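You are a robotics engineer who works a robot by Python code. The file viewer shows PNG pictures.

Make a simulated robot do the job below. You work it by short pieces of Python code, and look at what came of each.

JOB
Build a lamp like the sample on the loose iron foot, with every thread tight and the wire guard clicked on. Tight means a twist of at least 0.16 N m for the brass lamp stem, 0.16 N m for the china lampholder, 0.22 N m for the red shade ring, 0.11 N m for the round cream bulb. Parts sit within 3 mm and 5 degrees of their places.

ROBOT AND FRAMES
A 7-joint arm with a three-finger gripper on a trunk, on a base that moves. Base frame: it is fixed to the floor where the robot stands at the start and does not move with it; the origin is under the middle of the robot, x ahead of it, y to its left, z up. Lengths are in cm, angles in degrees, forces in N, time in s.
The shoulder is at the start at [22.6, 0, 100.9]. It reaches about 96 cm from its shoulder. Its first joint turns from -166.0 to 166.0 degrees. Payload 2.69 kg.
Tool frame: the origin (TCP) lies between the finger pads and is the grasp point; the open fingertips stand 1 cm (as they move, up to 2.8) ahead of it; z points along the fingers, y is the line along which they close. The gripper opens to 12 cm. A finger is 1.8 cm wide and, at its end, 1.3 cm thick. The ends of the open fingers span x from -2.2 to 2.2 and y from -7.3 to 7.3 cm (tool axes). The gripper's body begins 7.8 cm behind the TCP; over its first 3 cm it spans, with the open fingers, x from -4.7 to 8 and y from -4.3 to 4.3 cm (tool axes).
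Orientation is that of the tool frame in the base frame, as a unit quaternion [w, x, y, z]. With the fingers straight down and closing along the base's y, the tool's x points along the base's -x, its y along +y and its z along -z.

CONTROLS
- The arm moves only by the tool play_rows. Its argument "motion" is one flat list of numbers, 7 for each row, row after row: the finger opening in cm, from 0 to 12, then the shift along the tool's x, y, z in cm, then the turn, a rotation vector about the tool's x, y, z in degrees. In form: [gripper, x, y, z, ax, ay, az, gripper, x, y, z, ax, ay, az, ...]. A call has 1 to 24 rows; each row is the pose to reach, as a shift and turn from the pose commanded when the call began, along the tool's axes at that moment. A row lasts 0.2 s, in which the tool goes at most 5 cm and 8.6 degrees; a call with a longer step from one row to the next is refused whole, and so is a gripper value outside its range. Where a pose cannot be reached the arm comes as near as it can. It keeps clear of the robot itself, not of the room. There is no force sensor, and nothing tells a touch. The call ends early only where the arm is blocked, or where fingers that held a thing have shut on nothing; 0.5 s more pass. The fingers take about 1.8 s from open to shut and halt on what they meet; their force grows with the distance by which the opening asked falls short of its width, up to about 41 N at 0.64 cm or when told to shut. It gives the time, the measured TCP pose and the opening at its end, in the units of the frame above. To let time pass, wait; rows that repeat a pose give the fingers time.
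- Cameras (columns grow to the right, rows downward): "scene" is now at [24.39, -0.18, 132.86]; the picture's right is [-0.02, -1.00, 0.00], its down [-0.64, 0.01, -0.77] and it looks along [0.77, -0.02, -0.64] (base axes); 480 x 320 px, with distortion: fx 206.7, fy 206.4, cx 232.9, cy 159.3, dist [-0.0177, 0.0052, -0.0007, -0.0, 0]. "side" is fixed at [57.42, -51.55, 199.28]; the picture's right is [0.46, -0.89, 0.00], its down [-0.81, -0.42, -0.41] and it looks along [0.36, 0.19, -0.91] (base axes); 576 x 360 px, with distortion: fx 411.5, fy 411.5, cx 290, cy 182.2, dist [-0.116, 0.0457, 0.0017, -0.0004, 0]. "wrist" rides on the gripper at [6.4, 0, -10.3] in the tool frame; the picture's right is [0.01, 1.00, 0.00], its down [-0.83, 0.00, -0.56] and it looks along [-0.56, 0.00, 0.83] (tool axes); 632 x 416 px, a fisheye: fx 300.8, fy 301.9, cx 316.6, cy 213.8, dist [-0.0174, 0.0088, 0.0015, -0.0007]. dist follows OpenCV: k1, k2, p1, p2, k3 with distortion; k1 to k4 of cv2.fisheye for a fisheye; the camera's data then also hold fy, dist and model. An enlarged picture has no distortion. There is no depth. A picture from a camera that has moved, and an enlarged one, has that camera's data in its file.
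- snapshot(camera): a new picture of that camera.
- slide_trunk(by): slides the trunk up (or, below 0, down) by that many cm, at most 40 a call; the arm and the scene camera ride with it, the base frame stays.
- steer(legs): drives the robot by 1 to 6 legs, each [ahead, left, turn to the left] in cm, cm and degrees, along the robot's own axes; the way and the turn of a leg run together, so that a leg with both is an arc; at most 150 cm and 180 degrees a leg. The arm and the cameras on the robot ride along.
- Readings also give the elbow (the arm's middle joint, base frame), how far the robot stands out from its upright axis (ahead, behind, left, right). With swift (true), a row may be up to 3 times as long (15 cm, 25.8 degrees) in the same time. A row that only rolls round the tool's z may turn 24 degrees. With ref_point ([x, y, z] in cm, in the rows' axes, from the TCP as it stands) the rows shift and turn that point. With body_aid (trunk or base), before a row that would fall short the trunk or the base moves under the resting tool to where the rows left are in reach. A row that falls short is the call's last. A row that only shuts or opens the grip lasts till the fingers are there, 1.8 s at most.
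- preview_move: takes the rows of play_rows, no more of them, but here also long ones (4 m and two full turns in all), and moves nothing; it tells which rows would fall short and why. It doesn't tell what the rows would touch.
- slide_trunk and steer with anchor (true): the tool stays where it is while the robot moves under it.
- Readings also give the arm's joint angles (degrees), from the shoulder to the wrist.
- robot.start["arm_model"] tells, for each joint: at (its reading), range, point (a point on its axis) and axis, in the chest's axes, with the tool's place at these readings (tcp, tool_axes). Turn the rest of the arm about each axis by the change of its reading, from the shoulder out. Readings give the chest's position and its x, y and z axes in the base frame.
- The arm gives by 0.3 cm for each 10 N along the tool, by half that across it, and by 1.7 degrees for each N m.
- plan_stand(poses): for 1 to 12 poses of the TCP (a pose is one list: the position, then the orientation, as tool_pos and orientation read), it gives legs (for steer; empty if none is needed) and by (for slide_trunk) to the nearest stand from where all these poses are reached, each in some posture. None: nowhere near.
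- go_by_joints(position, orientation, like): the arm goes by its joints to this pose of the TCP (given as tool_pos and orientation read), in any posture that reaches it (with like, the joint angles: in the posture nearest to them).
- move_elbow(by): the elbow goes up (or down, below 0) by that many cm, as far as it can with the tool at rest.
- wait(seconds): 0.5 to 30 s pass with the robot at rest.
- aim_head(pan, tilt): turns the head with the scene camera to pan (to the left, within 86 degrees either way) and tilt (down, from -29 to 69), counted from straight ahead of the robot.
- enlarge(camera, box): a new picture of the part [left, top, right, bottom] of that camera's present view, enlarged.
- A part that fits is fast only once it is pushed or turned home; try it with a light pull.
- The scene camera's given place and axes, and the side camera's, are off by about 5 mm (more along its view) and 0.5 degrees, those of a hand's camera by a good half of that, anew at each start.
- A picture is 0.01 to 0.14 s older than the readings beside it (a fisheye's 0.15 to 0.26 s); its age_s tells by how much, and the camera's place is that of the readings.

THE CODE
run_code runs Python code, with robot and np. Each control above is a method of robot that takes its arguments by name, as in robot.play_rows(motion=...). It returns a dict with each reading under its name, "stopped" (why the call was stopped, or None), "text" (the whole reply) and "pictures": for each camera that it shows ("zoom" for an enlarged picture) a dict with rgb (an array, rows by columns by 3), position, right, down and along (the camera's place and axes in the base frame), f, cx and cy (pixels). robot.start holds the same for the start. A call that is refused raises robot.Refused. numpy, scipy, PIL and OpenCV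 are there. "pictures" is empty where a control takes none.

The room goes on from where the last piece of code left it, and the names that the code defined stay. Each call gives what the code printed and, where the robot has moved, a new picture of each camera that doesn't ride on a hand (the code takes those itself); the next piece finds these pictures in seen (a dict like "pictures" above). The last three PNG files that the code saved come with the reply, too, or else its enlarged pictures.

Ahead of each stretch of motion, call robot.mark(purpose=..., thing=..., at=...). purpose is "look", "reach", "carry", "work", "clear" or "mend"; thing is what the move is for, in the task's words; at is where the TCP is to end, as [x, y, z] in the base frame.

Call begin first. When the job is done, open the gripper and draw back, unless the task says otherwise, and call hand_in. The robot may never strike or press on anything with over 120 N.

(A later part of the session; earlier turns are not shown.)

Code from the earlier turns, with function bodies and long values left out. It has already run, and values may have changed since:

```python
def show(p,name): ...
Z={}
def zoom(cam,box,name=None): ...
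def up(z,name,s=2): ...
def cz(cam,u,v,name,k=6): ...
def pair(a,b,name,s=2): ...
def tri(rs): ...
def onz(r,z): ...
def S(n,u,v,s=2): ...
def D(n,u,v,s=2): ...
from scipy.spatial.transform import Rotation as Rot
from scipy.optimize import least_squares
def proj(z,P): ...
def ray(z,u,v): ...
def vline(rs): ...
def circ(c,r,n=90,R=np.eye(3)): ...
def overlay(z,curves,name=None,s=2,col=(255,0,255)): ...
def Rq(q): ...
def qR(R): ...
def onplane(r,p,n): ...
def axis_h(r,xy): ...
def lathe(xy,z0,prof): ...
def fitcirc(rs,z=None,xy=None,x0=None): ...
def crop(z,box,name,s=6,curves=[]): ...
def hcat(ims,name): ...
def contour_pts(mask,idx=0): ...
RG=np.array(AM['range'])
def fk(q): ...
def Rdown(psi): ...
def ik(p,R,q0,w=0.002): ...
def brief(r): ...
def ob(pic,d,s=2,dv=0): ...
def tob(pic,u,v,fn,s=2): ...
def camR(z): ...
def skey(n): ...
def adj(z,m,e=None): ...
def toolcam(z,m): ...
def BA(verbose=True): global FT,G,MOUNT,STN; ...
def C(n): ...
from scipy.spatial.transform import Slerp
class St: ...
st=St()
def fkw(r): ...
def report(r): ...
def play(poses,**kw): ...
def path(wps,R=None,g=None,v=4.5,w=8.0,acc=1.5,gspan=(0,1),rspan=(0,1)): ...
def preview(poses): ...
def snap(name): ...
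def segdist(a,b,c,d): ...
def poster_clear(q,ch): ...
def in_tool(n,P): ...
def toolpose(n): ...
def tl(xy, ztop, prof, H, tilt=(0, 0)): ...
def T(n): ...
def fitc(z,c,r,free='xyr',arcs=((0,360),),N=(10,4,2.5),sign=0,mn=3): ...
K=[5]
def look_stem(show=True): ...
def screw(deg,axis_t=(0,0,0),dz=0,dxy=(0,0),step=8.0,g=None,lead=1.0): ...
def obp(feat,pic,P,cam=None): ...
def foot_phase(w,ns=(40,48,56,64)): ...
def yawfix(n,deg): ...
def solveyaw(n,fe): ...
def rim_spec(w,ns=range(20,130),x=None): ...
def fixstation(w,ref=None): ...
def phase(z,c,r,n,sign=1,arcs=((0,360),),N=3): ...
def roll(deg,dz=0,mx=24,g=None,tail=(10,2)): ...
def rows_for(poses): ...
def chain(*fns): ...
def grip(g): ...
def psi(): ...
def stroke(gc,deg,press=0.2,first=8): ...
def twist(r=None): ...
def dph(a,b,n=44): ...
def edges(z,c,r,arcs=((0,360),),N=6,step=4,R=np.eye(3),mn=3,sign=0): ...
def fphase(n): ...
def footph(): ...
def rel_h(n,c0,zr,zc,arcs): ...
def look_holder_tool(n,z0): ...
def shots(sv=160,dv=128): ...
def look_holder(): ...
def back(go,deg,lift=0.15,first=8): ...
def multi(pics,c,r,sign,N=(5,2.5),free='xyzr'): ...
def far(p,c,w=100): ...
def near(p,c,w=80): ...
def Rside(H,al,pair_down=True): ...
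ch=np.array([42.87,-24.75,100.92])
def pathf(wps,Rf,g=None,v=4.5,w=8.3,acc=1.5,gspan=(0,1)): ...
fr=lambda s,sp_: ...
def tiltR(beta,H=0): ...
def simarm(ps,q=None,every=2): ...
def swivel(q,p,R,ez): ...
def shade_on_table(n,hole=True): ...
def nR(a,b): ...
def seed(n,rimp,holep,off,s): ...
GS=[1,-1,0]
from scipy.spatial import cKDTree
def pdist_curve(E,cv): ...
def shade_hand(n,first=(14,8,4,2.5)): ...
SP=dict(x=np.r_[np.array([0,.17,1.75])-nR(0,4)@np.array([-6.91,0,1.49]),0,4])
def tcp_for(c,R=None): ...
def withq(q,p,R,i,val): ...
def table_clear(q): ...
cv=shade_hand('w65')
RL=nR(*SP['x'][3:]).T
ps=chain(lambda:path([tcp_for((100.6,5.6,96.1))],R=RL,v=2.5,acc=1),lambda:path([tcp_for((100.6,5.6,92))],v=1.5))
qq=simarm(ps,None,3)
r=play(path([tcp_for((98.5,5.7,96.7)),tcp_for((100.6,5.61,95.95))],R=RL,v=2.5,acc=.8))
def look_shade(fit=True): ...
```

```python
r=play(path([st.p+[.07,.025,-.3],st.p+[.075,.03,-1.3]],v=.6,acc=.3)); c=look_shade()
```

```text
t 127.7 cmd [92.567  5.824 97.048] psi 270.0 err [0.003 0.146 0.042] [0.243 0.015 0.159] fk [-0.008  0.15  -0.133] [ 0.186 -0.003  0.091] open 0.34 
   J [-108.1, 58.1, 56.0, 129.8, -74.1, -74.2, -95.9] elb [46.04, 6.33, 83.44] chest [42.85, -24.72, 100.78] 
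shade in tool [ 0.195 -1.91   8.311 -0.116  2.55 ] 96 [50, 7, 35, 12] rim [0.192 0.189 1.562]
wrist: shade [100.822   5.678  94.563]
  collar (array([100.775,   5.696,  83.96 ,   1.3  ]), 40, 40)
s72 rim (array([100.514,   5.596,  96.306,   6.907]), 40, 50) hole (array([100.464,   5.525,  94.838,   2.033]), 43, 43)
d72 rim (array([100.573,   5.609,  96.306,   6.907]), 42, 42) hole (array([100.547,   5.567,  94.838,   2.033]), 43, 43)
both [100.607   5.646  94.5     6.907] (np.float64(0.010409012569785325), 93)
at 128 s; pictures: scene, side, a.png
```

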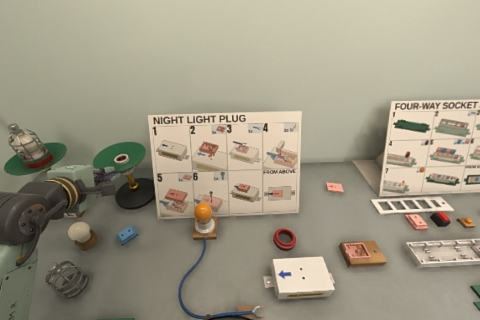

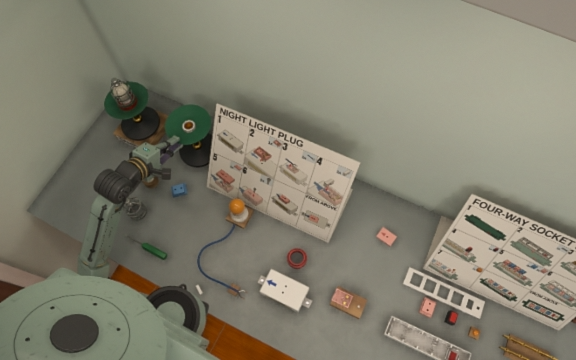

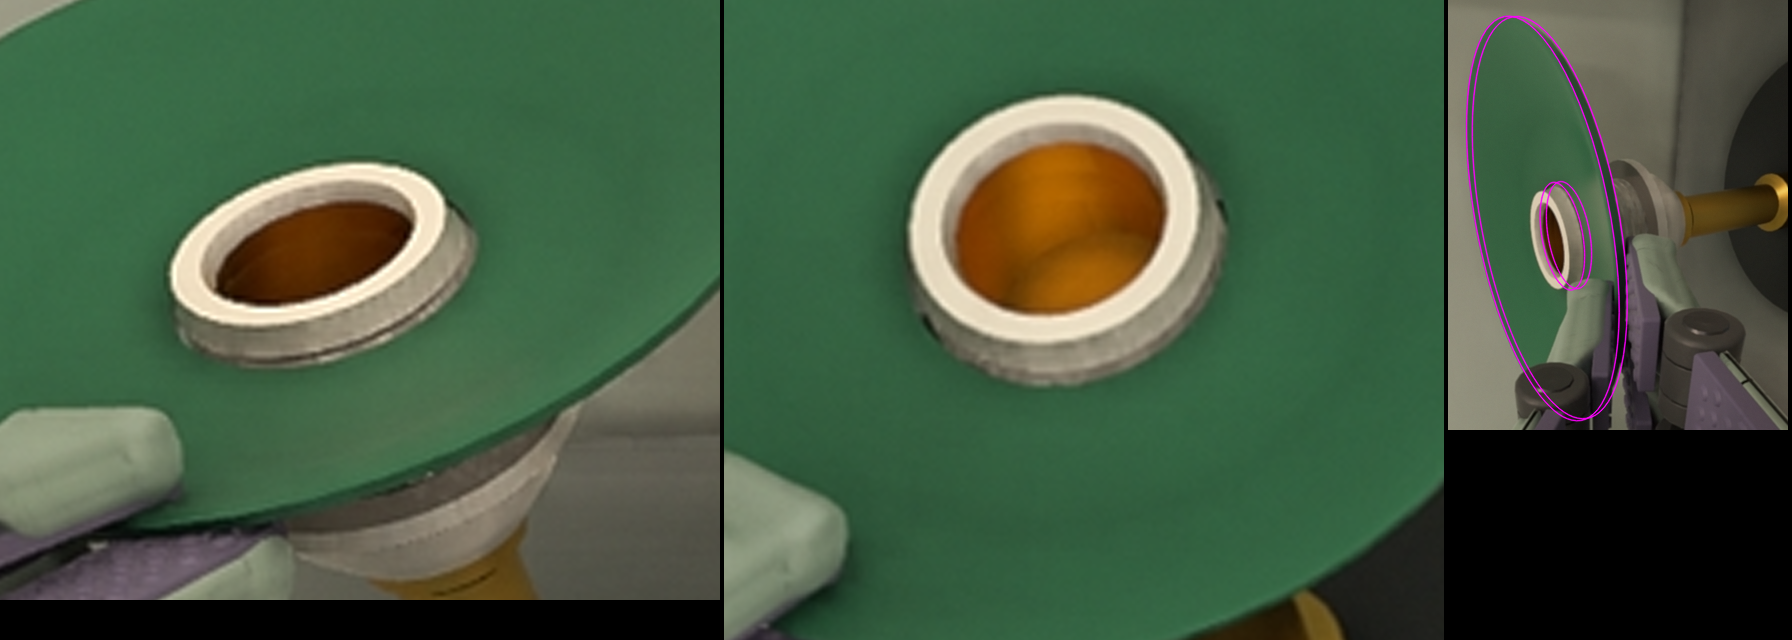

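```python
r=play(path([st.p+[0,0,-2.4]],v=1.0,acc=.4)); c=look_shade(); print(table_clear(r['joint angles']))
up(cz('wrist',335,140,'w73_t',4),'b.png')
```

```text
t 129.2 cmd [92.567  5.824 94.648] psi 270.0 err [0.023 0.076 0.082] [0.243 0.015 0.159] fk [ 0.029  0.072 -0.045] [0.317 0.12  0.186] open 0.34 
   J [-110.0, 55.1, 59.2, 130.6, -72.1, -72.9, -93.8] elb [45.3, 5.25, 81.86] chest [42.85, -24.72, 100.82] 
shade in tool [ 0.198 -1.901  8.339 -0.375  2.456] 77 [36, 16, 35, 8] rim [0.187 0.21  1.593]
wrist: shade [100.894   5.659  92.281]
  collar (array([101.028,   5.639,  83.96 ,   1.3  ]), 40, 40)
s73 rim (array([100.37 ,   5.6  ,  94.024,   6.907]), 38, 50) hole (array([100.354,   5.537,  92.556,   2.033]), 43, 43)
d73 rim (array([100.536,   5.621,  94.024,   6.907]), 50, 50) hole (array([100.509,   5.59 ,  92.556,   2.033]), 43, 43)
both [100.622   5.732  92.1     6.907] (np.float64(0.009320357862498074), 100)
9.008127550255832
at 129 s; pictures: scene, side, a.png, b.png
```

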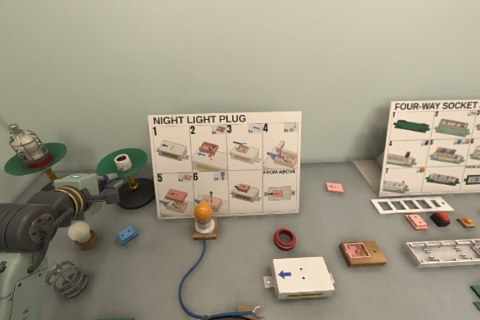

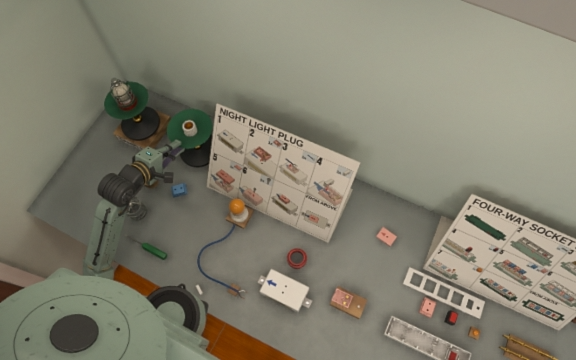

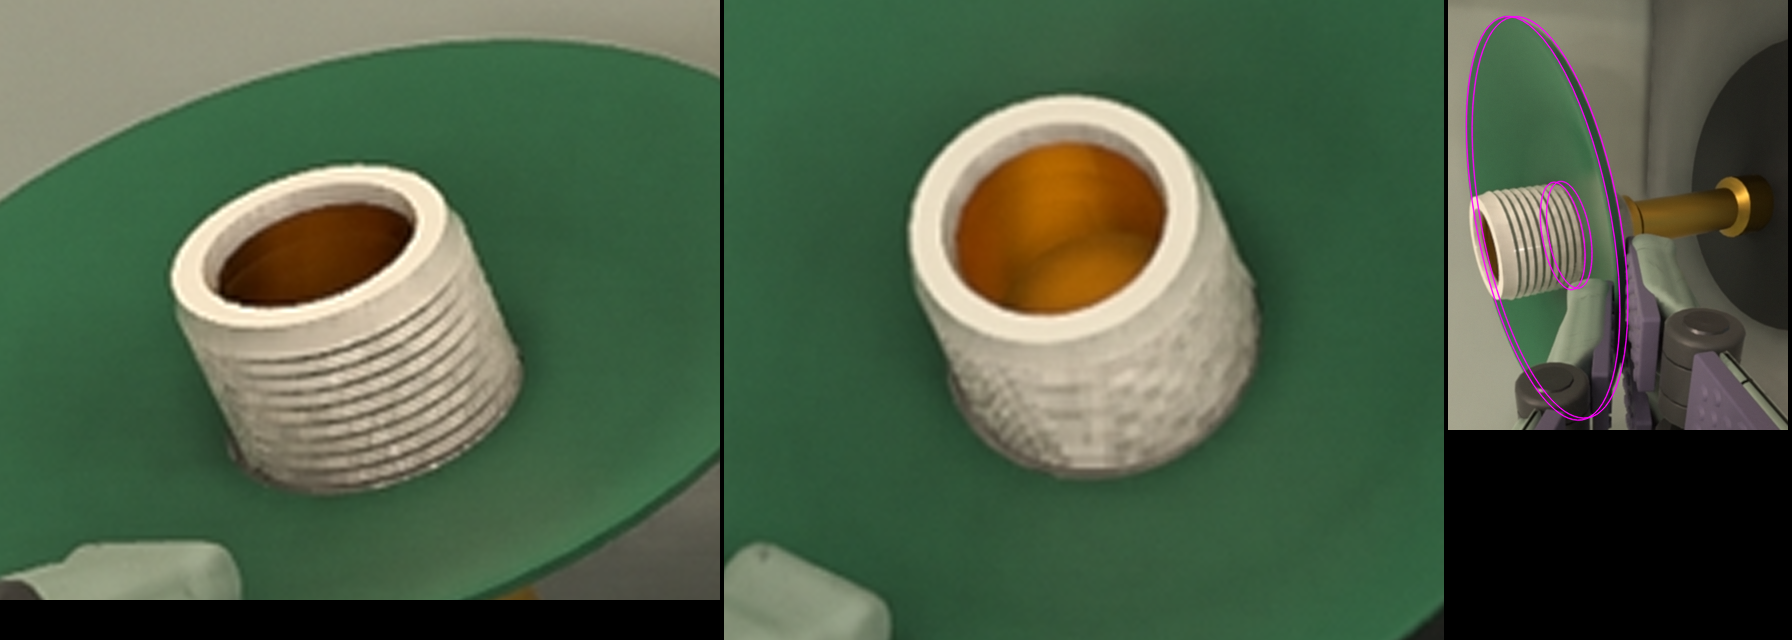

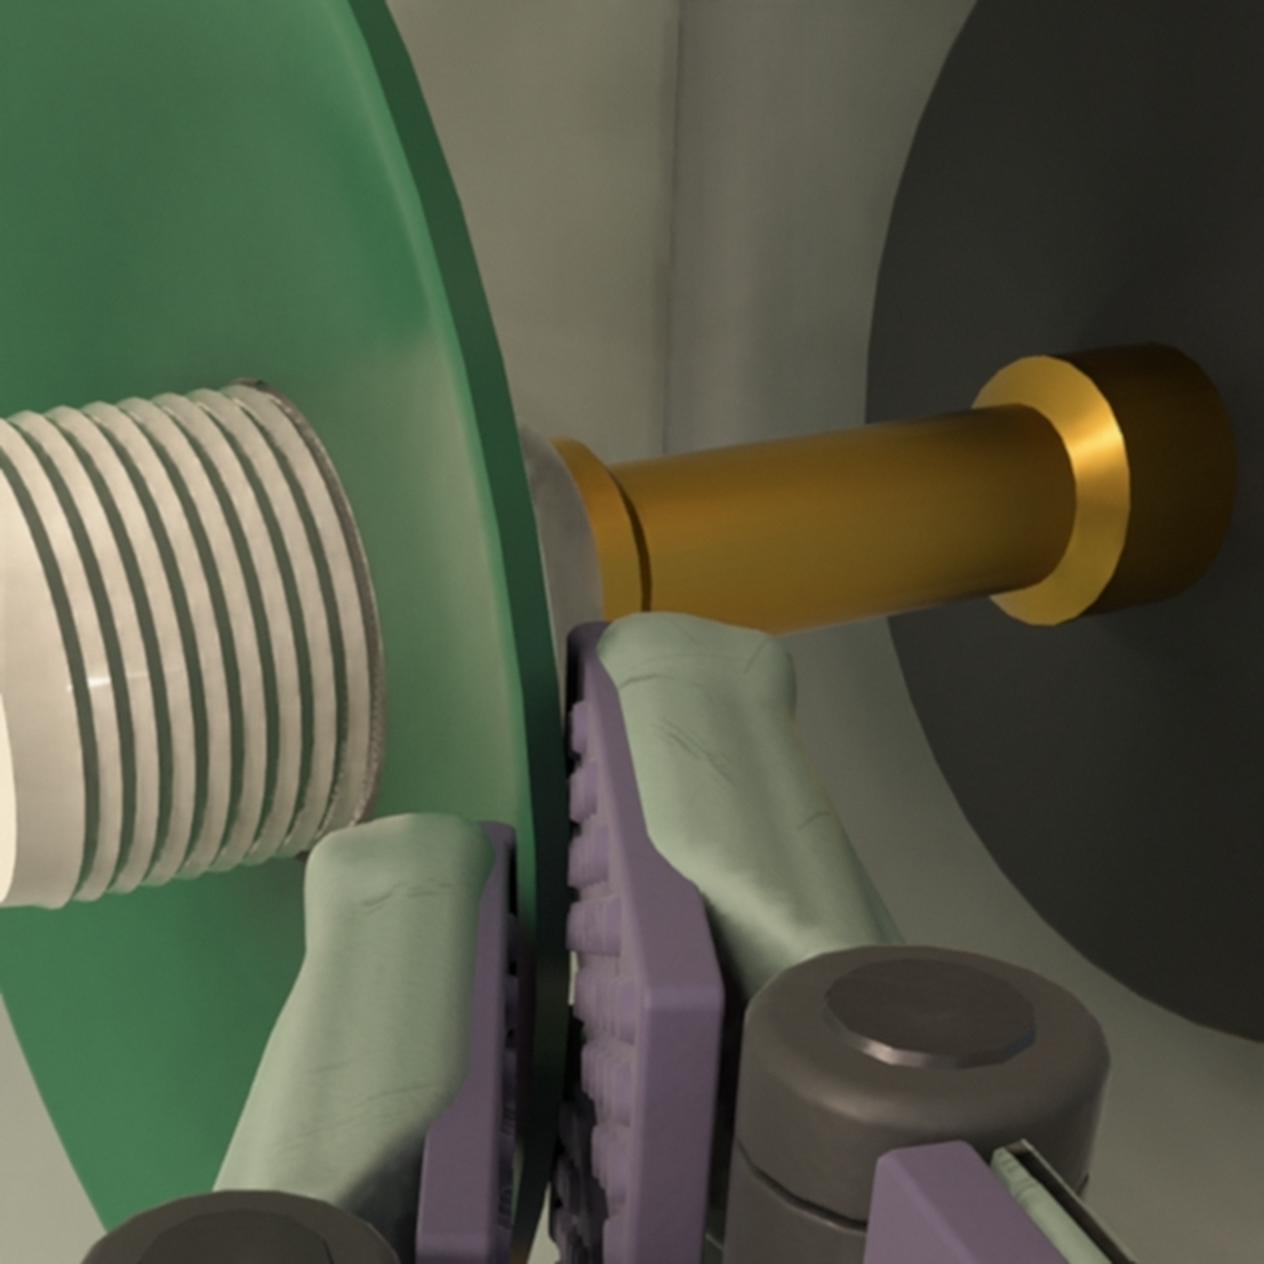

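```python
tgt=st.p-st.R[:,2]*5
robot.mark(purpose='clear',thing='green shade',at=tgt.tolist())
r=play(chain(lambda:grip(2.2),lambda:path([tgt],v=2.5,acc=.8,g=3.0)))
RGT=FT['ringtop'].copy(); print(RGT)
q0=np.array(r['joint angles']); pr=np.array([RGT[0],RGT[1],87.5])
q1,e=ik(pr-ch,Rdown(180),np.array([-40,100,85,130,-100,-95,-95.])); print(q1,e)
for f in np.linspace(0,1,11):
    q=q0+(q1-q0)*f; p,R,P=fk(q); print(round(f,1),(p+ch).round(1),'z',R[:,2].round(2),'elb',(P[3]+ch).round(0),round(table_clear(q),1))
def ikc(p,R,q0,lim=107):
    lo=RG[:,0]+1;hi=RG[:,1]-1;lo=lo.copy();lo[5]=-lim;lo[0]=-115
    def f(q):
        pp,RR,_=fk(q); return np.r_[pp-p,30*Rot.from_matrix(RR@R.T).as_rotvec(),.002*(q-q0)]
    s=least_squares(f,np.clip(q0,lo+.01,hi-.01),bounds=(lo,hi)); return s.x,np.linalg.norm(s.fun[:6])
def simarm(ps,q=None,every=2,lim=107):
    q=np.array(st.r['joint angles']) if q is None else q
    for i,(g,p,R) in enumerate(ps):
        q,e=ikc(np.array(p)-ch,R,q,lim); P=fk(q)[2]+ch
        if i%every==0 or i==len(ps)-1: print(i,np.round(p,1),'q',q.round(0),'e %.2f'%e,'elb',P[3].round(0),'wr',P[5].round(0),'clr %.1f'%table_clear(q))
    return q
jl=[(8,fk(q0+(q1-q0)*f)[0]+ch,fk(q0+(q1-q0)*f)[1]) for f in np.linspace(0,1,21)[1:]]; simarm(jl);
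```

```text
t 131.3 cmd [88.207  5.815 97.096] psi 270.0 err [ 0.013 -0.085  0.014] [-0.119 -0.066  0.02 ] fk [ 0.115  0.013 -0.102] [-0.048 -0.155  0.128] open 2.96 
   J [-114.5, 56.6, 55.1, 133.7, -78.7, -76.1, -94.0] elb [42.36, 4.93, 82.64] chest [42.85, -24.72, 100.79] 
[ 83.037 -39.689  82.01 ]
[ -41.74    99.108   75.625  133.051 -106.491  -94.079  -93.051] 0.0001114557118449663
0.0 [88.3  5.8 97.1] z [ 0.87  0.   -0.49] elb [43.  5. 83.] 12.2
0.1 [91.6 -0.3 96. ] z [ 0.81 -0.13 -0.57] elb [46.  7. 85.] 11.1
0.2 [93.6 -6.5 94.7] z [ 0.72 -0.24 -0.65] elb [50.  9. 87.] 10.3
0.3 [ 94.6 -12.5  93.5] z [ 0.62 -0.31 -0.72] elb [54. 10. 90.] 10.4
0.4 [ 94.5 -18.1  92.2] z [ 0.5  -0.36 -0.79] elb [59. 10. 92.] 12.6
0.5 [ 93.7 -23.3  91. ] z [ 0.38 -0.36 -0.85] elb [63.  9. 95.] 15.1
0.6 [ 92.2 -27.8  90. ] z [ 0.26 -0.34 -0.9 ] elb [68.  8. 97.] 17.6
0.7 [ 90.2 -31.7  89. ] z [ 0.16 -0.28 -0.95] elb [ 72.   6. 100.] 20.2
0.8 [ 87.9 -35.   88.3] z [ 0.08 -0.2  -0.98] elb [ 76.   3. 102.] 21.3
0.9 [ 85.5 -37.6  87.8] z [ 0.03 -0.11 -0.99] elb [ 79.   0. 105.] 21.6
1.0 [ 83.  -39.7  87.5] z [ 0.  0. -1.] elb [ 82.  -4. 107.] 21.6
0 [90.1  2.8 96.6] q [-111.   59.   56.  134.  -80.  -77.  -94.] e 0.00 elb [44.  6. 84.] wr [ 70.   4. 109.] clr 11.6
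2 [92.8 -3.4 95.4] q [-104.   63.   58.  134.  -83.  -79.  -94.] e 0.00 elb [48.  8. 86.] wr [ 75.   1. 110.] clr 10.7
4 [94.2 -9.5 94.1] q [-96.  67.  60. 134. -86. -81. -94.] e 0.00 elb [52.  9. 89.] wr [ 78.  -3. 110.] clr 10.1
6 [ 94.7 -15.4  92.8] q [-89.  71.  62. 133. -88. -83. -94.] e 0.00 elb [57. 10. 91.] wr [ 82.  -7. 111.] clr 11.2
8 [ 94.2 -20.8  91.6] q [-81.  75.  64. 133. -91. -85. -94.] e 0.00 elb [61. 10. 93.] wr [ 84. -12. 111.] clr 13.4
10 [ 93.  -25.6  90.5] q [-74.  79.  66. 133. -93. -87. -94.] e 0.00 elb [66.  9. 95.] wr [ 85. -17. 111.] clr 15.7
12 [ 91.2 -29.9  89.5] q [-67.  83.  68. 133. -96. -90. -94.] e 0.00 elb [70.  7. 98.] wr [ 86. -22. 111.] clr 17.9
14 [ 89.1 -33.4  88.6] q [-59.  86.  69. 133. -98. -92. -94.] e 0.00 elb [ 74.   4. 100.] wr [ 86. -28. 111.] clr 20.0
16 [ 86.7 -36.3  88. ] q [ -52.   90.   71.  133. -101.  -95.  -94.] e 0.00 elb [ 78.   1. 102.] wr [ 85. -33. 111.] clr 21.1
18 [ 84.3 -38.7  87.6] q [ -44.   93.   73.  133. -103.  -97.  -94.] e 0.00 elb [ 81.  -2. 104.] wr [ 84. -37. 111.] clr 21.5
19 [ 83.  -39.7  87.5] q [ -40.   94.   74.  133. -105.  -99.  -94.] e 0.00 elb [ 82.  -4. 105.] wr [ 83. -40. 111.] clr 21.5
at 131 s; pictures: scene, side
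```

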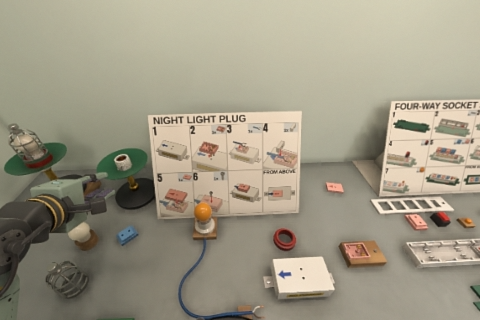

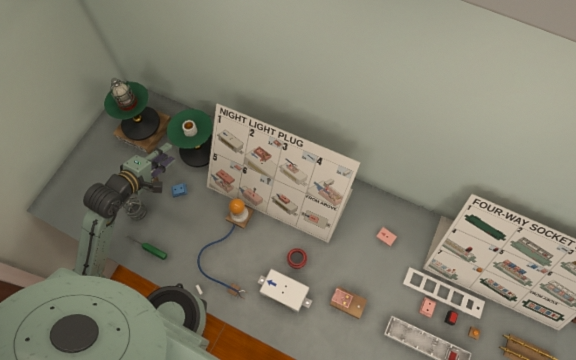

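```python
Rj=Slerp(np.linspace(0,1,11),Rot.from_matrix([st.R]+[fk(q0+(q1-q0)*f)[1] for f in np.linspace(0,1,11)[1:-1]]+[Rdown(180)]))
pr=np.array([RGT[0]-.05,RGT[1]+.05,86.8])
ps=pathf([[89,-6,98.5],[88.5,-18,98],[86,-31,95],[83.3,-39,90.5],pr],lambda s:Rj(fr(s,(0,.92))).as_matrix(),g=7.8,gspan=(.1,.8))
print(len(ps)); simarm(ps); r=preview(ps)
```

```text
17
0 [88.3  4.8 97.3] q [-114.   58.   55.  134.  -81.  -77.  -93.] e 0.00 elb [43.  5. 83.] wr [ 68.   5. 109.] clr 12.5
2 [88.8 -0.5 98.1] q [-109.   64.   53.  133.  -90.  -81.  -91.] e 0.00 elb [45.  8. 87.] wr [ 70.   4. 112.] clr 13.7
4 [89.  -7.  98.5] q [-102.   71.   52.  133.  -99.  -85.  -89.] e 0.00 elb [49. 10. 91.] wr [ 74.  -0. 115.] clr 14.2
6 [ 88.8 -13.7  98.3] q [ -93.   78.   53.  133. -105.  -89.  -88.] e 0.00 elb [54. 11. 95.] wr [ 78.  -5. 117.] clr 16.0
8 [ 88.2 -20.5  97.7] q [ -83.   85.   54.  132. -110.  -92.  -88.] e 0.00 elb [ 60.  11. 100.] wr [ 81. -12. 119.] clr 20.2
10 [ 86.9 -27.2  96.2] q [ -71.   92.   58.  133. -112.  -93.  -89.] e 0.00 elb [ 67.   8. 104.] wr [ 83. -21. 119.] clr 21.5
12 [ 85.1 -34.   93.9] q [ -56.   98.   64.  132. -113.  -95.  -90.] e 0.00 elb [ 75.   3. 108.] wr [ 84. -31. 117.] clr 21.6
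14 [ 83.2 -39.2  89.9] q [ -43.  102.   73.  132. -110.  -95.  -91.] e 0.00 elb [ 81.  -3. 109.] wr [ 83. -39. 113.] clr 21.6
16 [ 83.  -39.6  86.8] q [ -42.  100.   77.  134. -106.  -92.  -93.] e 0.00 elb [ 81.  -4. 108.] wr [ 83. -40. 110.] clr 21.6
every row is in reach
at 131 s; pictures: scene, side
```

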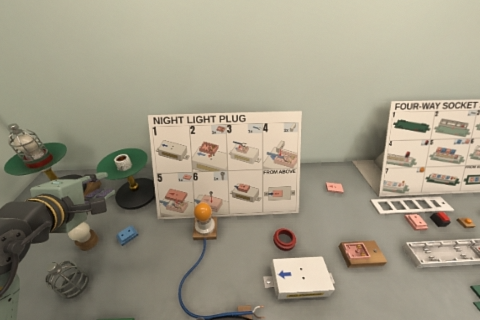

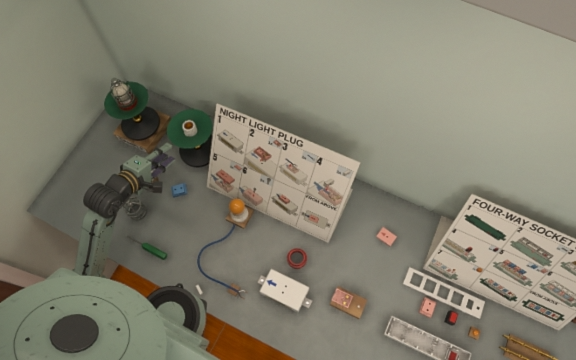

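```python
robot.mark(purpose='reach',thing='red shade ring',at=[RGT[0],RGT[1],82.8])
r=play(ps)
cz('wrist',316,165,'w80',2.2)
RED=[-1,.5,.5]
PR=['s_ring','d_ring','s1_ring']
print('inner top',multi([(p,[(0,360)]) for p in PR],RGT,1.97,[1,-.5,-.5],N=(2.5,2)))
print('inner bottom',multi([(p,far(p,RGT,50)) for p in PR[1:]],RGT-[0,0,2.2],1.97,[1,-.5,-.5],N=(3,2),free='z'))
h=in_tool('w80',RGT); print(h)
a=fitc(T('w80'),h,1.97,'xyr',sign=[1,-.5,-.5],N=(5,2.5)); print(a)
ring=[(0,2.95),(1.4,2.95),(1.4,2.38),(2.2,2.38),(2.2,1.97),(0,1.97)]
crop(T('w80'),[200,170,460,430],'a.png',4,tl(a[0][:2],a[0][2],ring,2.2));
```

```text
t 135.1 cmd [ 82.987 -39.639  86.8  ] psi 180.0 err [-0.107 -0.001 -0.11 ] [-0.229 -0.    -0.   ] fk [-0.083  0.073 -0.235] [-0.239  0.059 -0.036] open 7.75 
   J [-42.2, 100.5, 77.6, 133.6, -106.2, -91.8, -92.8] elb [81.22, -3.58, 108.33] chest [42.84, -24.72, 100.84] 
inner top (array([ 83.047, -39.68 ,  81.98 ,   1.98 ]), np.float64(0.012976125718409781), 270)
inner bottom (array([ 83.037, -39.689,  79.87 ,   1.97 ]), np.float64(0.008318569344405446), 50)
[-0.008 -0.074  4.626]
(array([-0.065, -0.121,  4.626,  1.954]), 90, 90)
at 135 s; pictures: scene, side, a.png
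```

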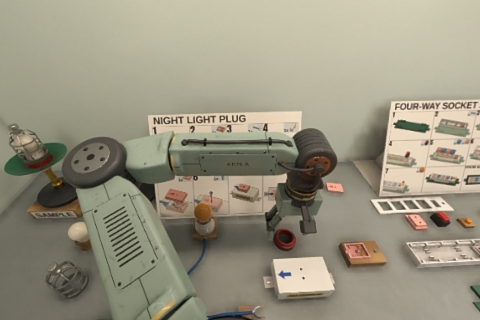

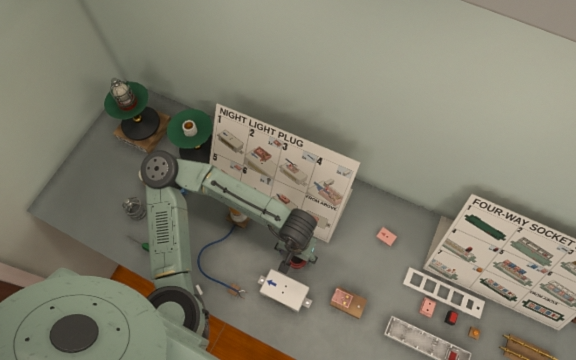

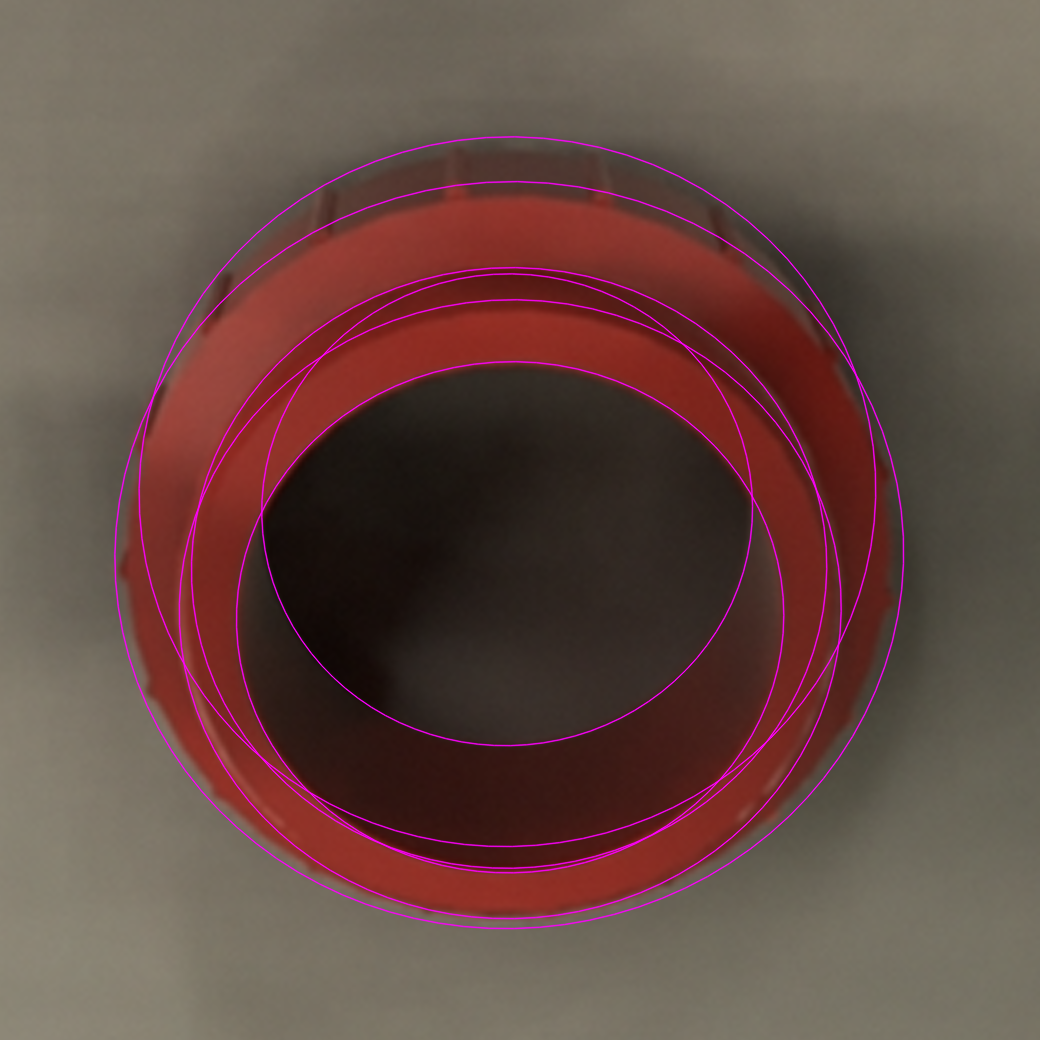

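```python
tgt=st.p+st.R@np.array([-0.12,-0.12,3.95])
r=play(path([tgt],g=6.8,v=2,acc=.7))
ring=[(0,2.9),(1.4,2.9),(2.2,2.35),(2.2,1.975)]
RG_=dict(top=np.array([0,0,.8]))
def ring_tool(n):
    a=fitc(T(n),RG_['top'],1.975,'xyz',sign=[1,-.5,-.5],N=(7,4,2.5)); RG_['top']=a[0][:3]
    b=fitc(T(n),a[0][:3]+[0,0,.8],2.9,'xy',sign=[-1,0,0],N=(4,2.5),arcs=[(-50,40)]); print('ring top',a,'band',b)
    return tl(a[0][:2],a[0][2],ring,2.2)
cz('wrist',316,165,'w81',2.2); crop(T('w81'),[130,170,540,520],'a.png',3,ring_tool('w81'));
```

```text
t 136.6 cmd [ 83.107 -39.759  82.85 ] psi 180.0 err [0.143 0.059 0.02 ] [-0.229 -0.    -0.   ] fk [ 0.163  0.119 -0.099] [-0.091  0.099 -0.057] open 6.7 
   J [-41.9, 98.3, 83.6, 134.5, -100.5, -88.8, -93.0] elb [81.42, -3.77, 106.61] chest [42.88, -24.69, 100.88] 
ring top (array([0.14 , 0.035, 0.759, 1.975]), 90, 90) band (array([0.121, 0.034, 1.559, 2.9  ]), 23, 23)
at 137 s; pictures: scene, side, a.png
```

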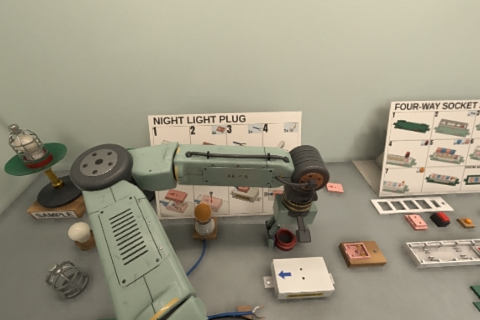

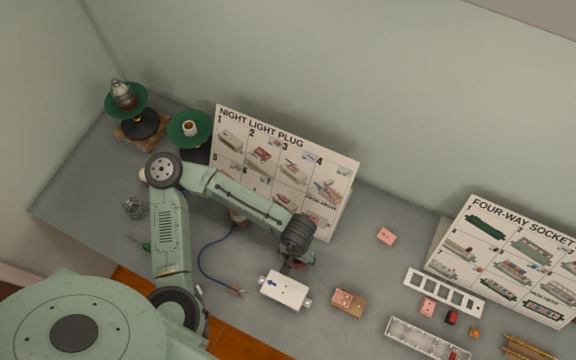

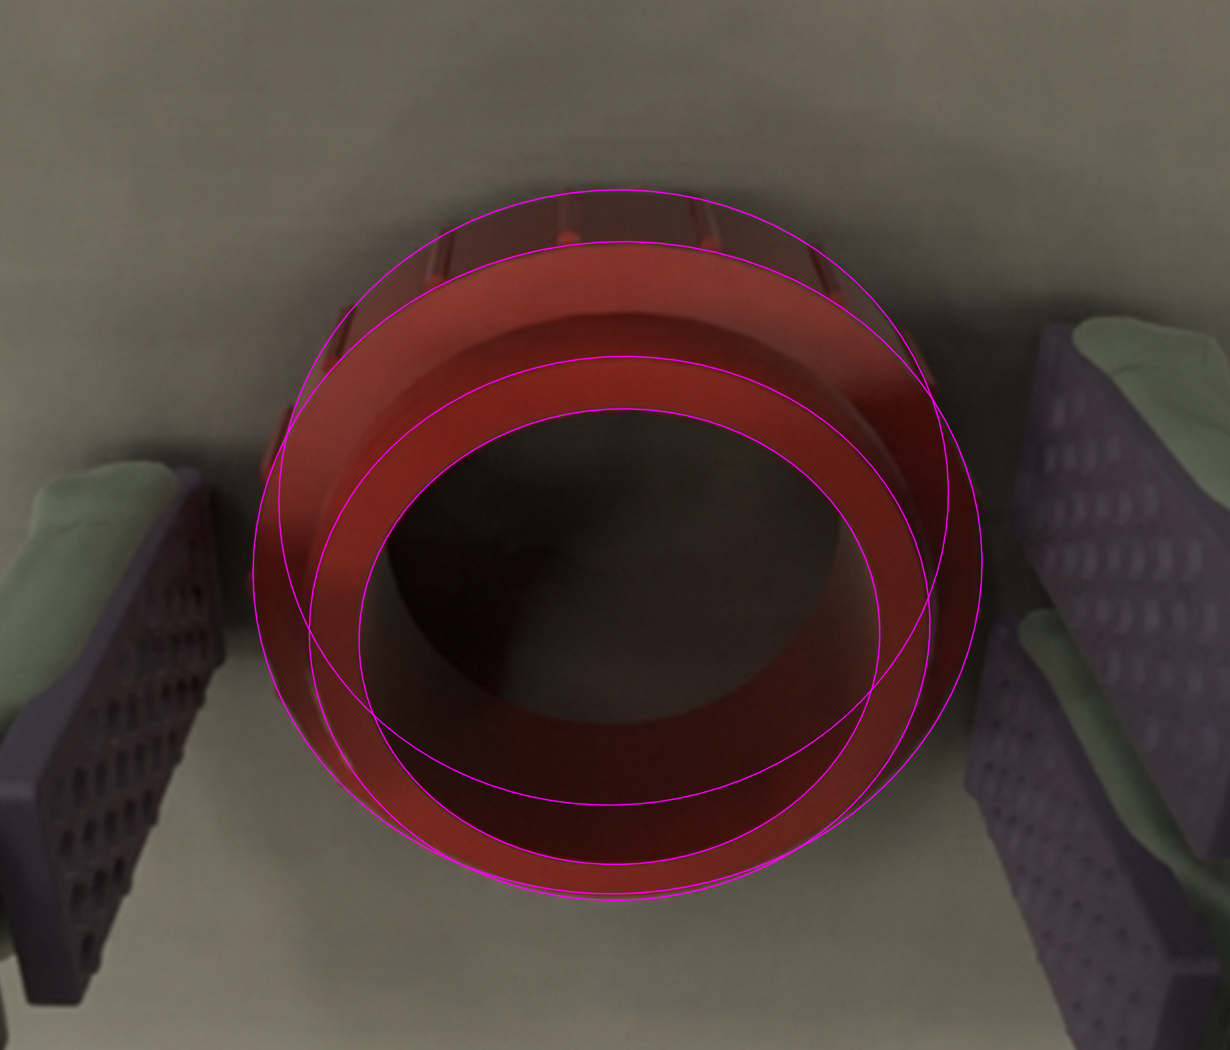

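```python
p=st.p+st.R@np.array([0.07,0.01,0])
r=play([(6.3,p,st.R),(5.35,p,st.R)])
cz('wrist',316,165,'w82',2.2); ring_tool('w82')
assert 5.45<r['opening']<6.0
R1=Rdown(320); tgt=np.array([100.60,5.63,95.36+2.2+0.8])-R1@RG_['top']
robot.mark(purpose='carry',thing='red shade ring',at=(tgt-[0,0,3]).tolist())
ps=pathf([[83.1,-39.5,88],[85,-31,96],[88,-15,100.5],[93,1,101.5],[98.8,5.3,100.8],tgt],lambda s:Rdown(180+140*fr(s,(.08,.95))))
print(len(ps),tgt); simarm(ps,None,4); r=preview(ps)
def cam_clear(ps):
    B=np.array([[x,y,z] for x in (4.8,8) for y in (-1.6,0,1.6) for z in (-9,-10.5,-12.2)]+[[x,y,z] for x in (-2.6,2.6) for y in (-5.6,5.6) for z in (-9,-13)])
    E=np.vstack([FT[a]+np.linspace(0,1,100)[:,None]*(FT[b]-FT[a]) for a,b in [('p1_tl','p1_tr'),('p1_tl','p1_bl')]]); tr=cKDTree(E)
    return np.array([tr.query(p+B@R.T)[0].min() for g,p,R in ps]).round(1)
print(cam_clear(ps))
```

```text
t 137.8 cmd [ 83.037 -39.749  82.85 ] psi 180.0 err [0.103 0.079 0.13 ] [-0.229 -0.    -0.   ] fk [ 0.125  0.087 -0.067] [-0.054  0.035  0.054] open 5.73 
   J [-41.9, 98.3, 83.5, 134.7, -100.5, -88.8, -93.1] elb [81.42, -3.77, 106.61] chest [42.88, -24.69, 100.88] 
ring top (array([ 0.042, -0.   ,  0.796,  1.975]), 90, 90) band (array([ 0.022, -0.003,  1.596,  2.9  ]), 23, 23)
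22 [100.568   5.657  99.156]
0 [ 83.  -39.7  84.3] q [ -42.   99.   81.  134. -103.  -90.  -93.] e 0.00 elb [ 82.  -4. 107.] wr [ 83. -40. 108.] clr 21.6
4 [ 84.3 -34.4  94.1] q [ -53.  106.   67.  130. -117.  -96. -105.] e 0.00 elb [ 76.   0. 112.] wr [ 84. -34. 118.] clr 21.6
8 [ 86.3 -23.6  98.8] q [ -70.  108.   62.  125. -121. -101. -116.] e 0.00 elb [ 67.   6. 114.] wr [ 86. -24. 122.] clr 21.6
12 [ 88.7 -12.  100.8] q [ -83.  109.   64.  115. -119. -104. -126.] e 0.00 elb [ 60.   8. 114.] wr [ 89. -12. 124.] clr 21.6
16 [ 92.1  -0.6 101.5] q [ -86.  111.   71.   99. -115. -104. -137.] e 0.00 elb [ 58.   8. 115.] wr [ 92.  -1. 125.] clr 21.6
20 [100.    5.6  99.8] q [ -75.  111.   81.   78. -110. -102. -147.] e 0.00 elb [ 65.   6. 115.] wr [100.   6. 123.] clr 21.6
21 [100.6   5.7  99.2] q [ -74.  111.   82.   77. -109. -102. -147.] e 0.00 elb [ 65.   6. 114.] wr [101.   6. 123.] clr 21.6
every row is in reach
[22.6 21.6 20.4 18.9 17.7 16.6 15.4 14.5 13.8 13.2 12.6 12.2 11.7 11.3 10.3  9.3  8.9  7.2  5.5  4.8  3.7  3.3]
at 138 s; pictures: scene, side, 281_zoom.png
```

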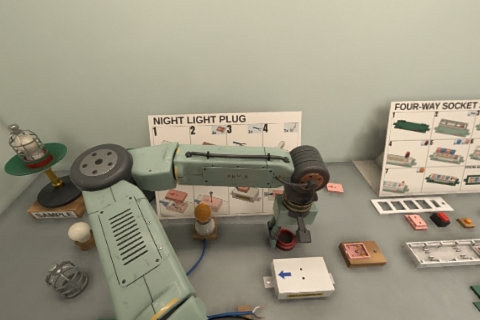

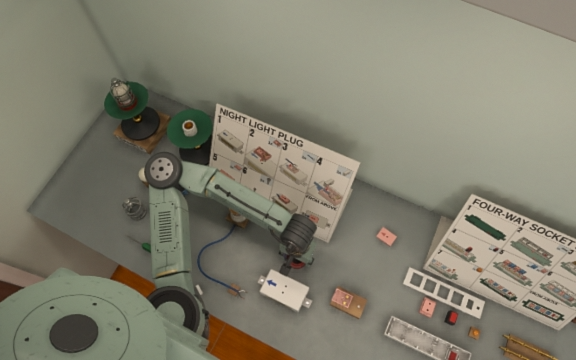

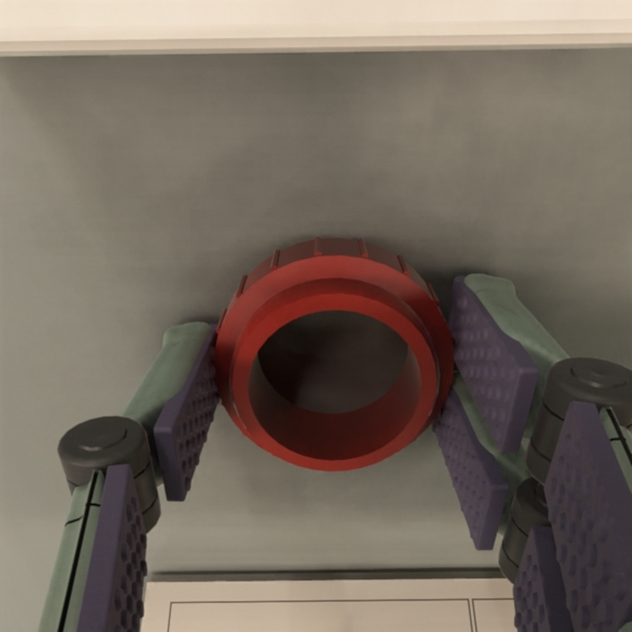

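```python
r=play(ps)
HT=np.array([100.61,5.655,95.36])
def look_ring(holder=True):
    K[0]+=1;k=K[0]; w,s,d='w%d_a'%k,'s%d'%k,'d%d'%k
    cz('wrist',316,165,w,2.2);cz('scene',124,162,s,5);cz('side',190,143,d,6)
    cv=ring_tool(w); tp,R=toolpose(w); c=tp+R@RG_['top']; print('ring world (wrist)',c,'twist',round(twist(),2))
    try:
        m=multi([(n,near(n,c,60)+far(n,c,60)) for n in (s,d)],c,2.35,0,free='xyz',N=(2.5,2)); print('fixed',m)
    except Exception as e: print(e)
    try:
        sh=fitc(T(w),in_tool(w,[100.61,5.66,92.08+1.743]),6.907,'xyz',arcs=[(-55,50)],sign=GS,N=(12,5,2.5)); print('shade rim in tool',sh)
    except Exception as e: print(e)
    hcat([crop(C(s),[140,40,330,220],None,3,lathe(c,c[2]-2.2,ring[1:3])),crop(C(d),[190,20,380,200],None,3,lathe(c,c[2]-2.2,ring[1:3])),crop(T(w),[150,170,520,520],None,2,cv[3:])],'a.png'); return c
K[0]=90; c=look_ring()
h=in_tool('w91_a',HT); print(h); crop(T('w91_a'),[200,220,470,490],'b.png',4,[circ(h,1.82),circ(h,1.425)]);
```

```text
t 142.6 cmd [100.568   5.657  99.156] psi 320.0 err [0.192 0.093 0.004] [-0.049 -0.47  -0.122] fk [0.239 0.094 0.038] [ 0.108 -0.462 -0.026] open 5.73 
   J [-73.6, 111.3, 82.7, 76.7, -109.1, -101.8, -146.4] elb [65.61, 6.44, 114.45] chest [42.95, -24.81, 100.93] 
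ring top (array([ 0.051, -0.004,  0.788,  1.975]), 90, 90) band (array([ 0.025, -0.004,  1.588,  2.9  ]), 23, 23)
ring world (wrist) [100.756   5.811  98.372] twist -0.07
fixed (array([100.675,   5.804,  98.35 ,   2.35 ]), np.float64(0.039254783092522505), 43)
shade rim in tool (array([0.083, 0.054, 5.837, 6.907]), 19, 19)
[0.07  0.21  3.798]
at 143 s; pictures: scene, side, a.png, b.png
```

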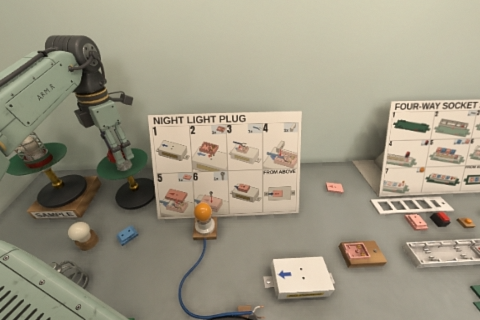

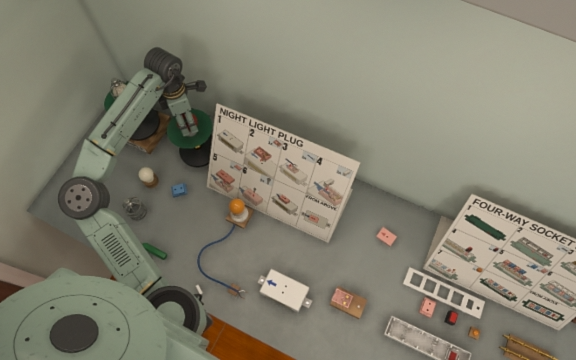

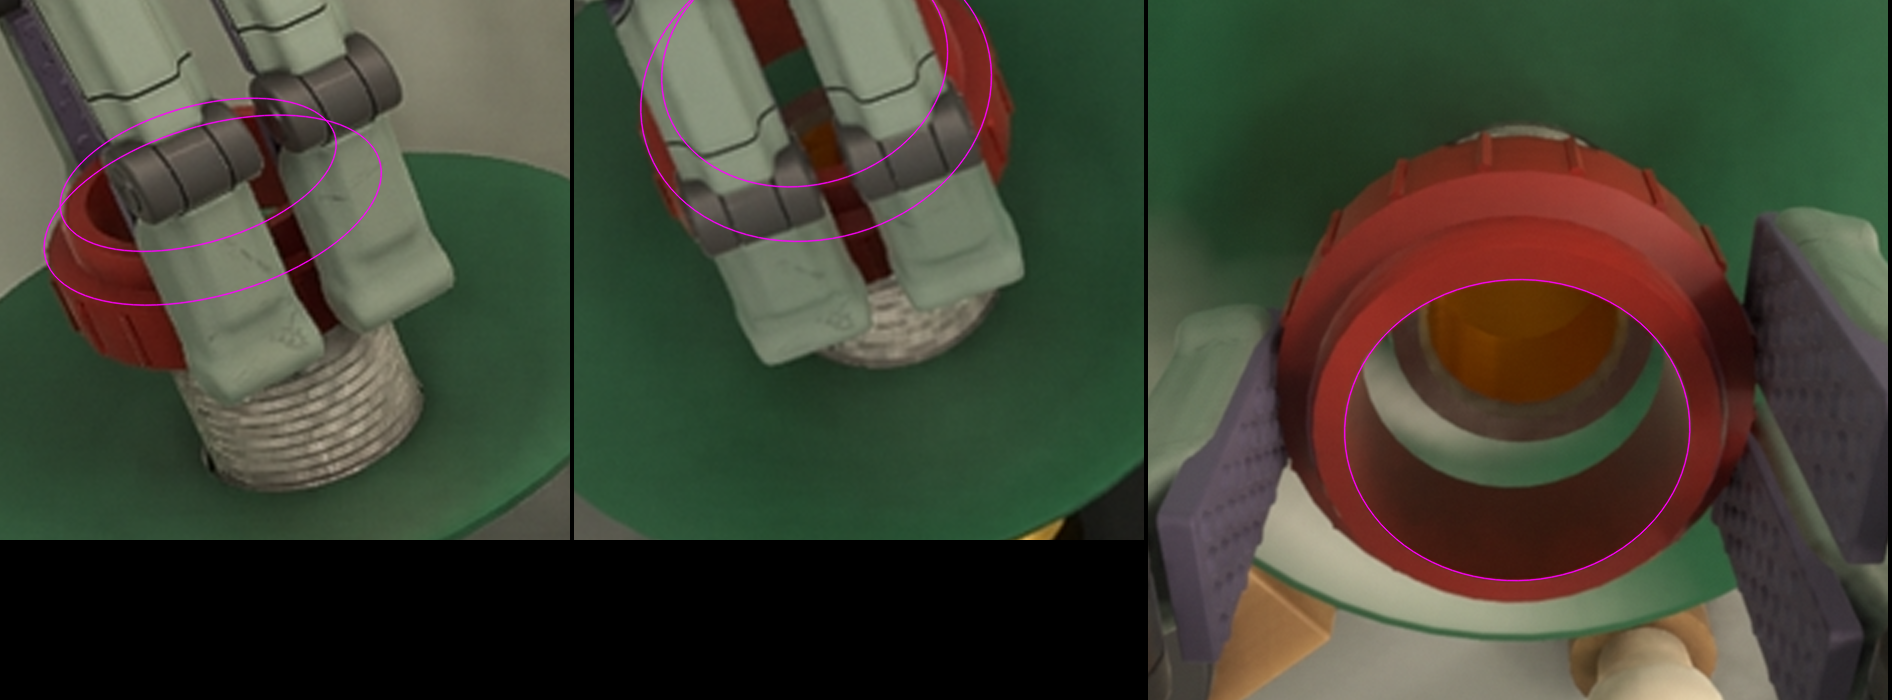

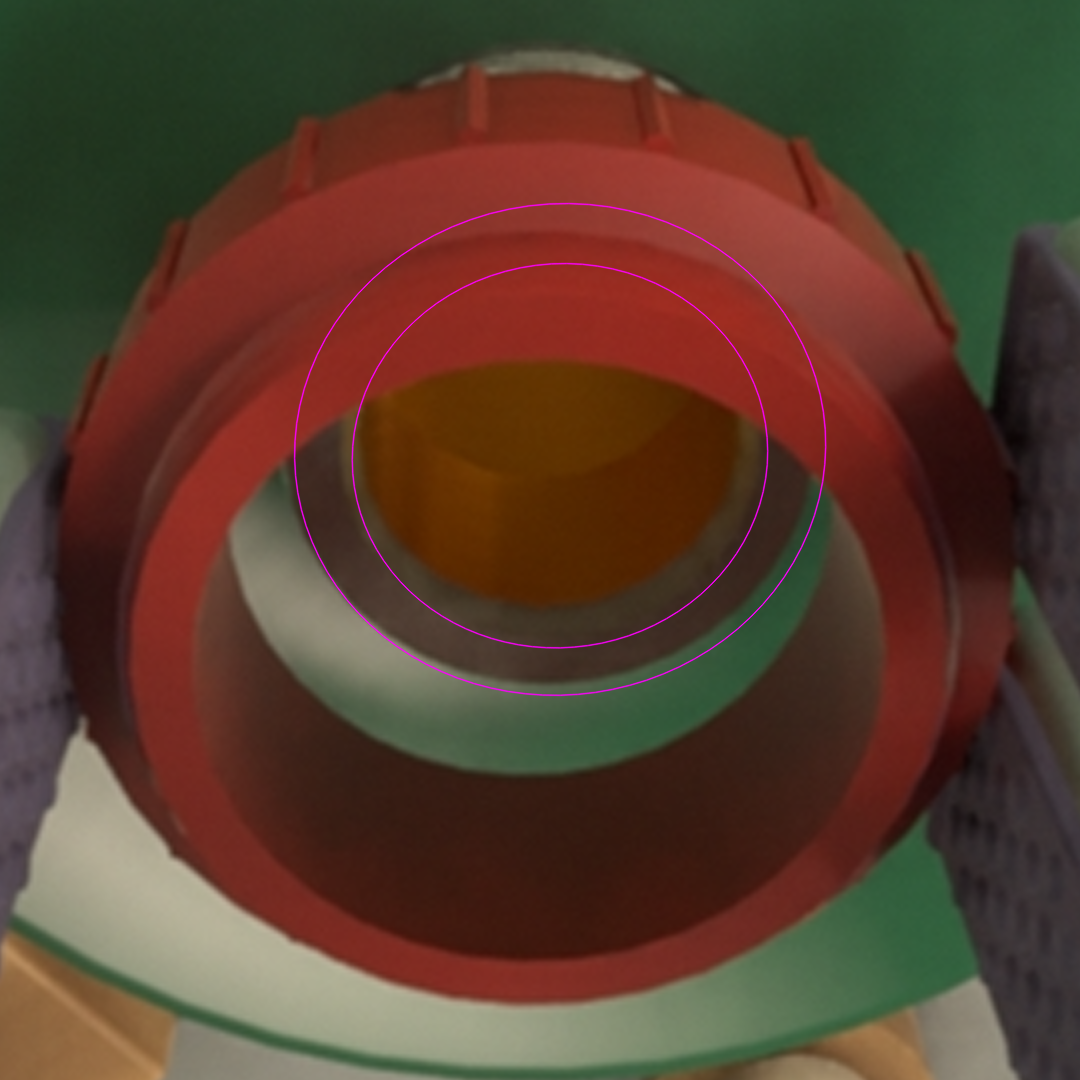

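```python
a=fitc(T('w91_a'),h,1.82,'xy',arcs=[(100,260)],sign=[0,1,0],N=(6,3)); print(a)
print(fitc(T('w91_a'),h,1.82,'xyz',arcs=[(100,260)],sign=[0,1,0],N=(6,3)))
b=fitc(T('w91_a'),RG_['top']+[0,0,2.2],1.975,'xy',arcs=[(110,250)],sign=[0,-1,0],N=(6,3)); print(b)
off=a[0][:2]-b[0][:2]; print(off,st.R@np.r_[off,0])
```

```text
(array([0.166, 0.14 , 3.798, 1.82 ]), 40, 40)
(array([0.153, 0.141, 3.819, 1.82 ]), 40, 40)
(array([ 0.04 , -0.009,  2.988,  1.975]), 35, 35)
[0.125 0.149] [-0.    -0.195  0.   ]
at 143 s; pictures: none, as the robot has not moved
```

```python
r=play(path([[100.52,5.55,st.p[2]-.72]],v=.4,acc=.25)); c=look_ring()
w='w%d_a'%K[0]; h=np.array([0.05,0,3.08])
a=fitc(T(w),h,1.425,'xy',arcs=[(100,260)],sign=-1,N=(4,2),mn=1); print(a)
for w_,hh in [('w91_a',[.166,.14,3.8]),(w,h)]: print(fitc(T(w_),np.array(hh)+[0,0,.4],1.37,'xy',arcs=[(100,260)],sign=[-1,0,1],N=(6,2)))
crop(T(w),[200,220,470,490],'b.png',4,[circ(h,1.82),circ(h,1.425)]);
```

```text
t 143.6 cmd [100.52    5.55   98.436] psi 320.0 err [ 0.06   0.06  -0.046] [-0.049 -0.47  -0.122] fk [0.125 0.018 0.003] [-0.017 -0.399  0.006] open 5.73 
   J [-74.1, 110.7, 82.8, 78.0, -108.9, -101.2, -147.0] elb [65.56, 6.36, 113.97] chest [42.95, -24.81, 100.93] 
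ring top (array([ 0.053, -0.005,  0.786,  1.975]), 90, 90) band (array([ 0.025, -0.003,  1.586,  2.9  ]), 23, 23)
ring world (wrist) [100.648   5.73   97.594] twist -0.06
fixed (array([100.776,   5.772,  97.434,   2.35 ]), np.float64(0.03160285472043878), 32)
shade rim in tool (array([-0.046,  0.004,  4.489,  6.907]), 23, 23)
(array([0.056, 0.025, 3.08 , 1.425]), 12, 12)
(array([0.154, 0.144, 4.2  , 1.37 ]), 40, 40)
(array([-0.037, -0.009,  3.48 ,  1.37 ]), 40, 40)
at 144 s; pictures: scene, side, a.png, b.png
```

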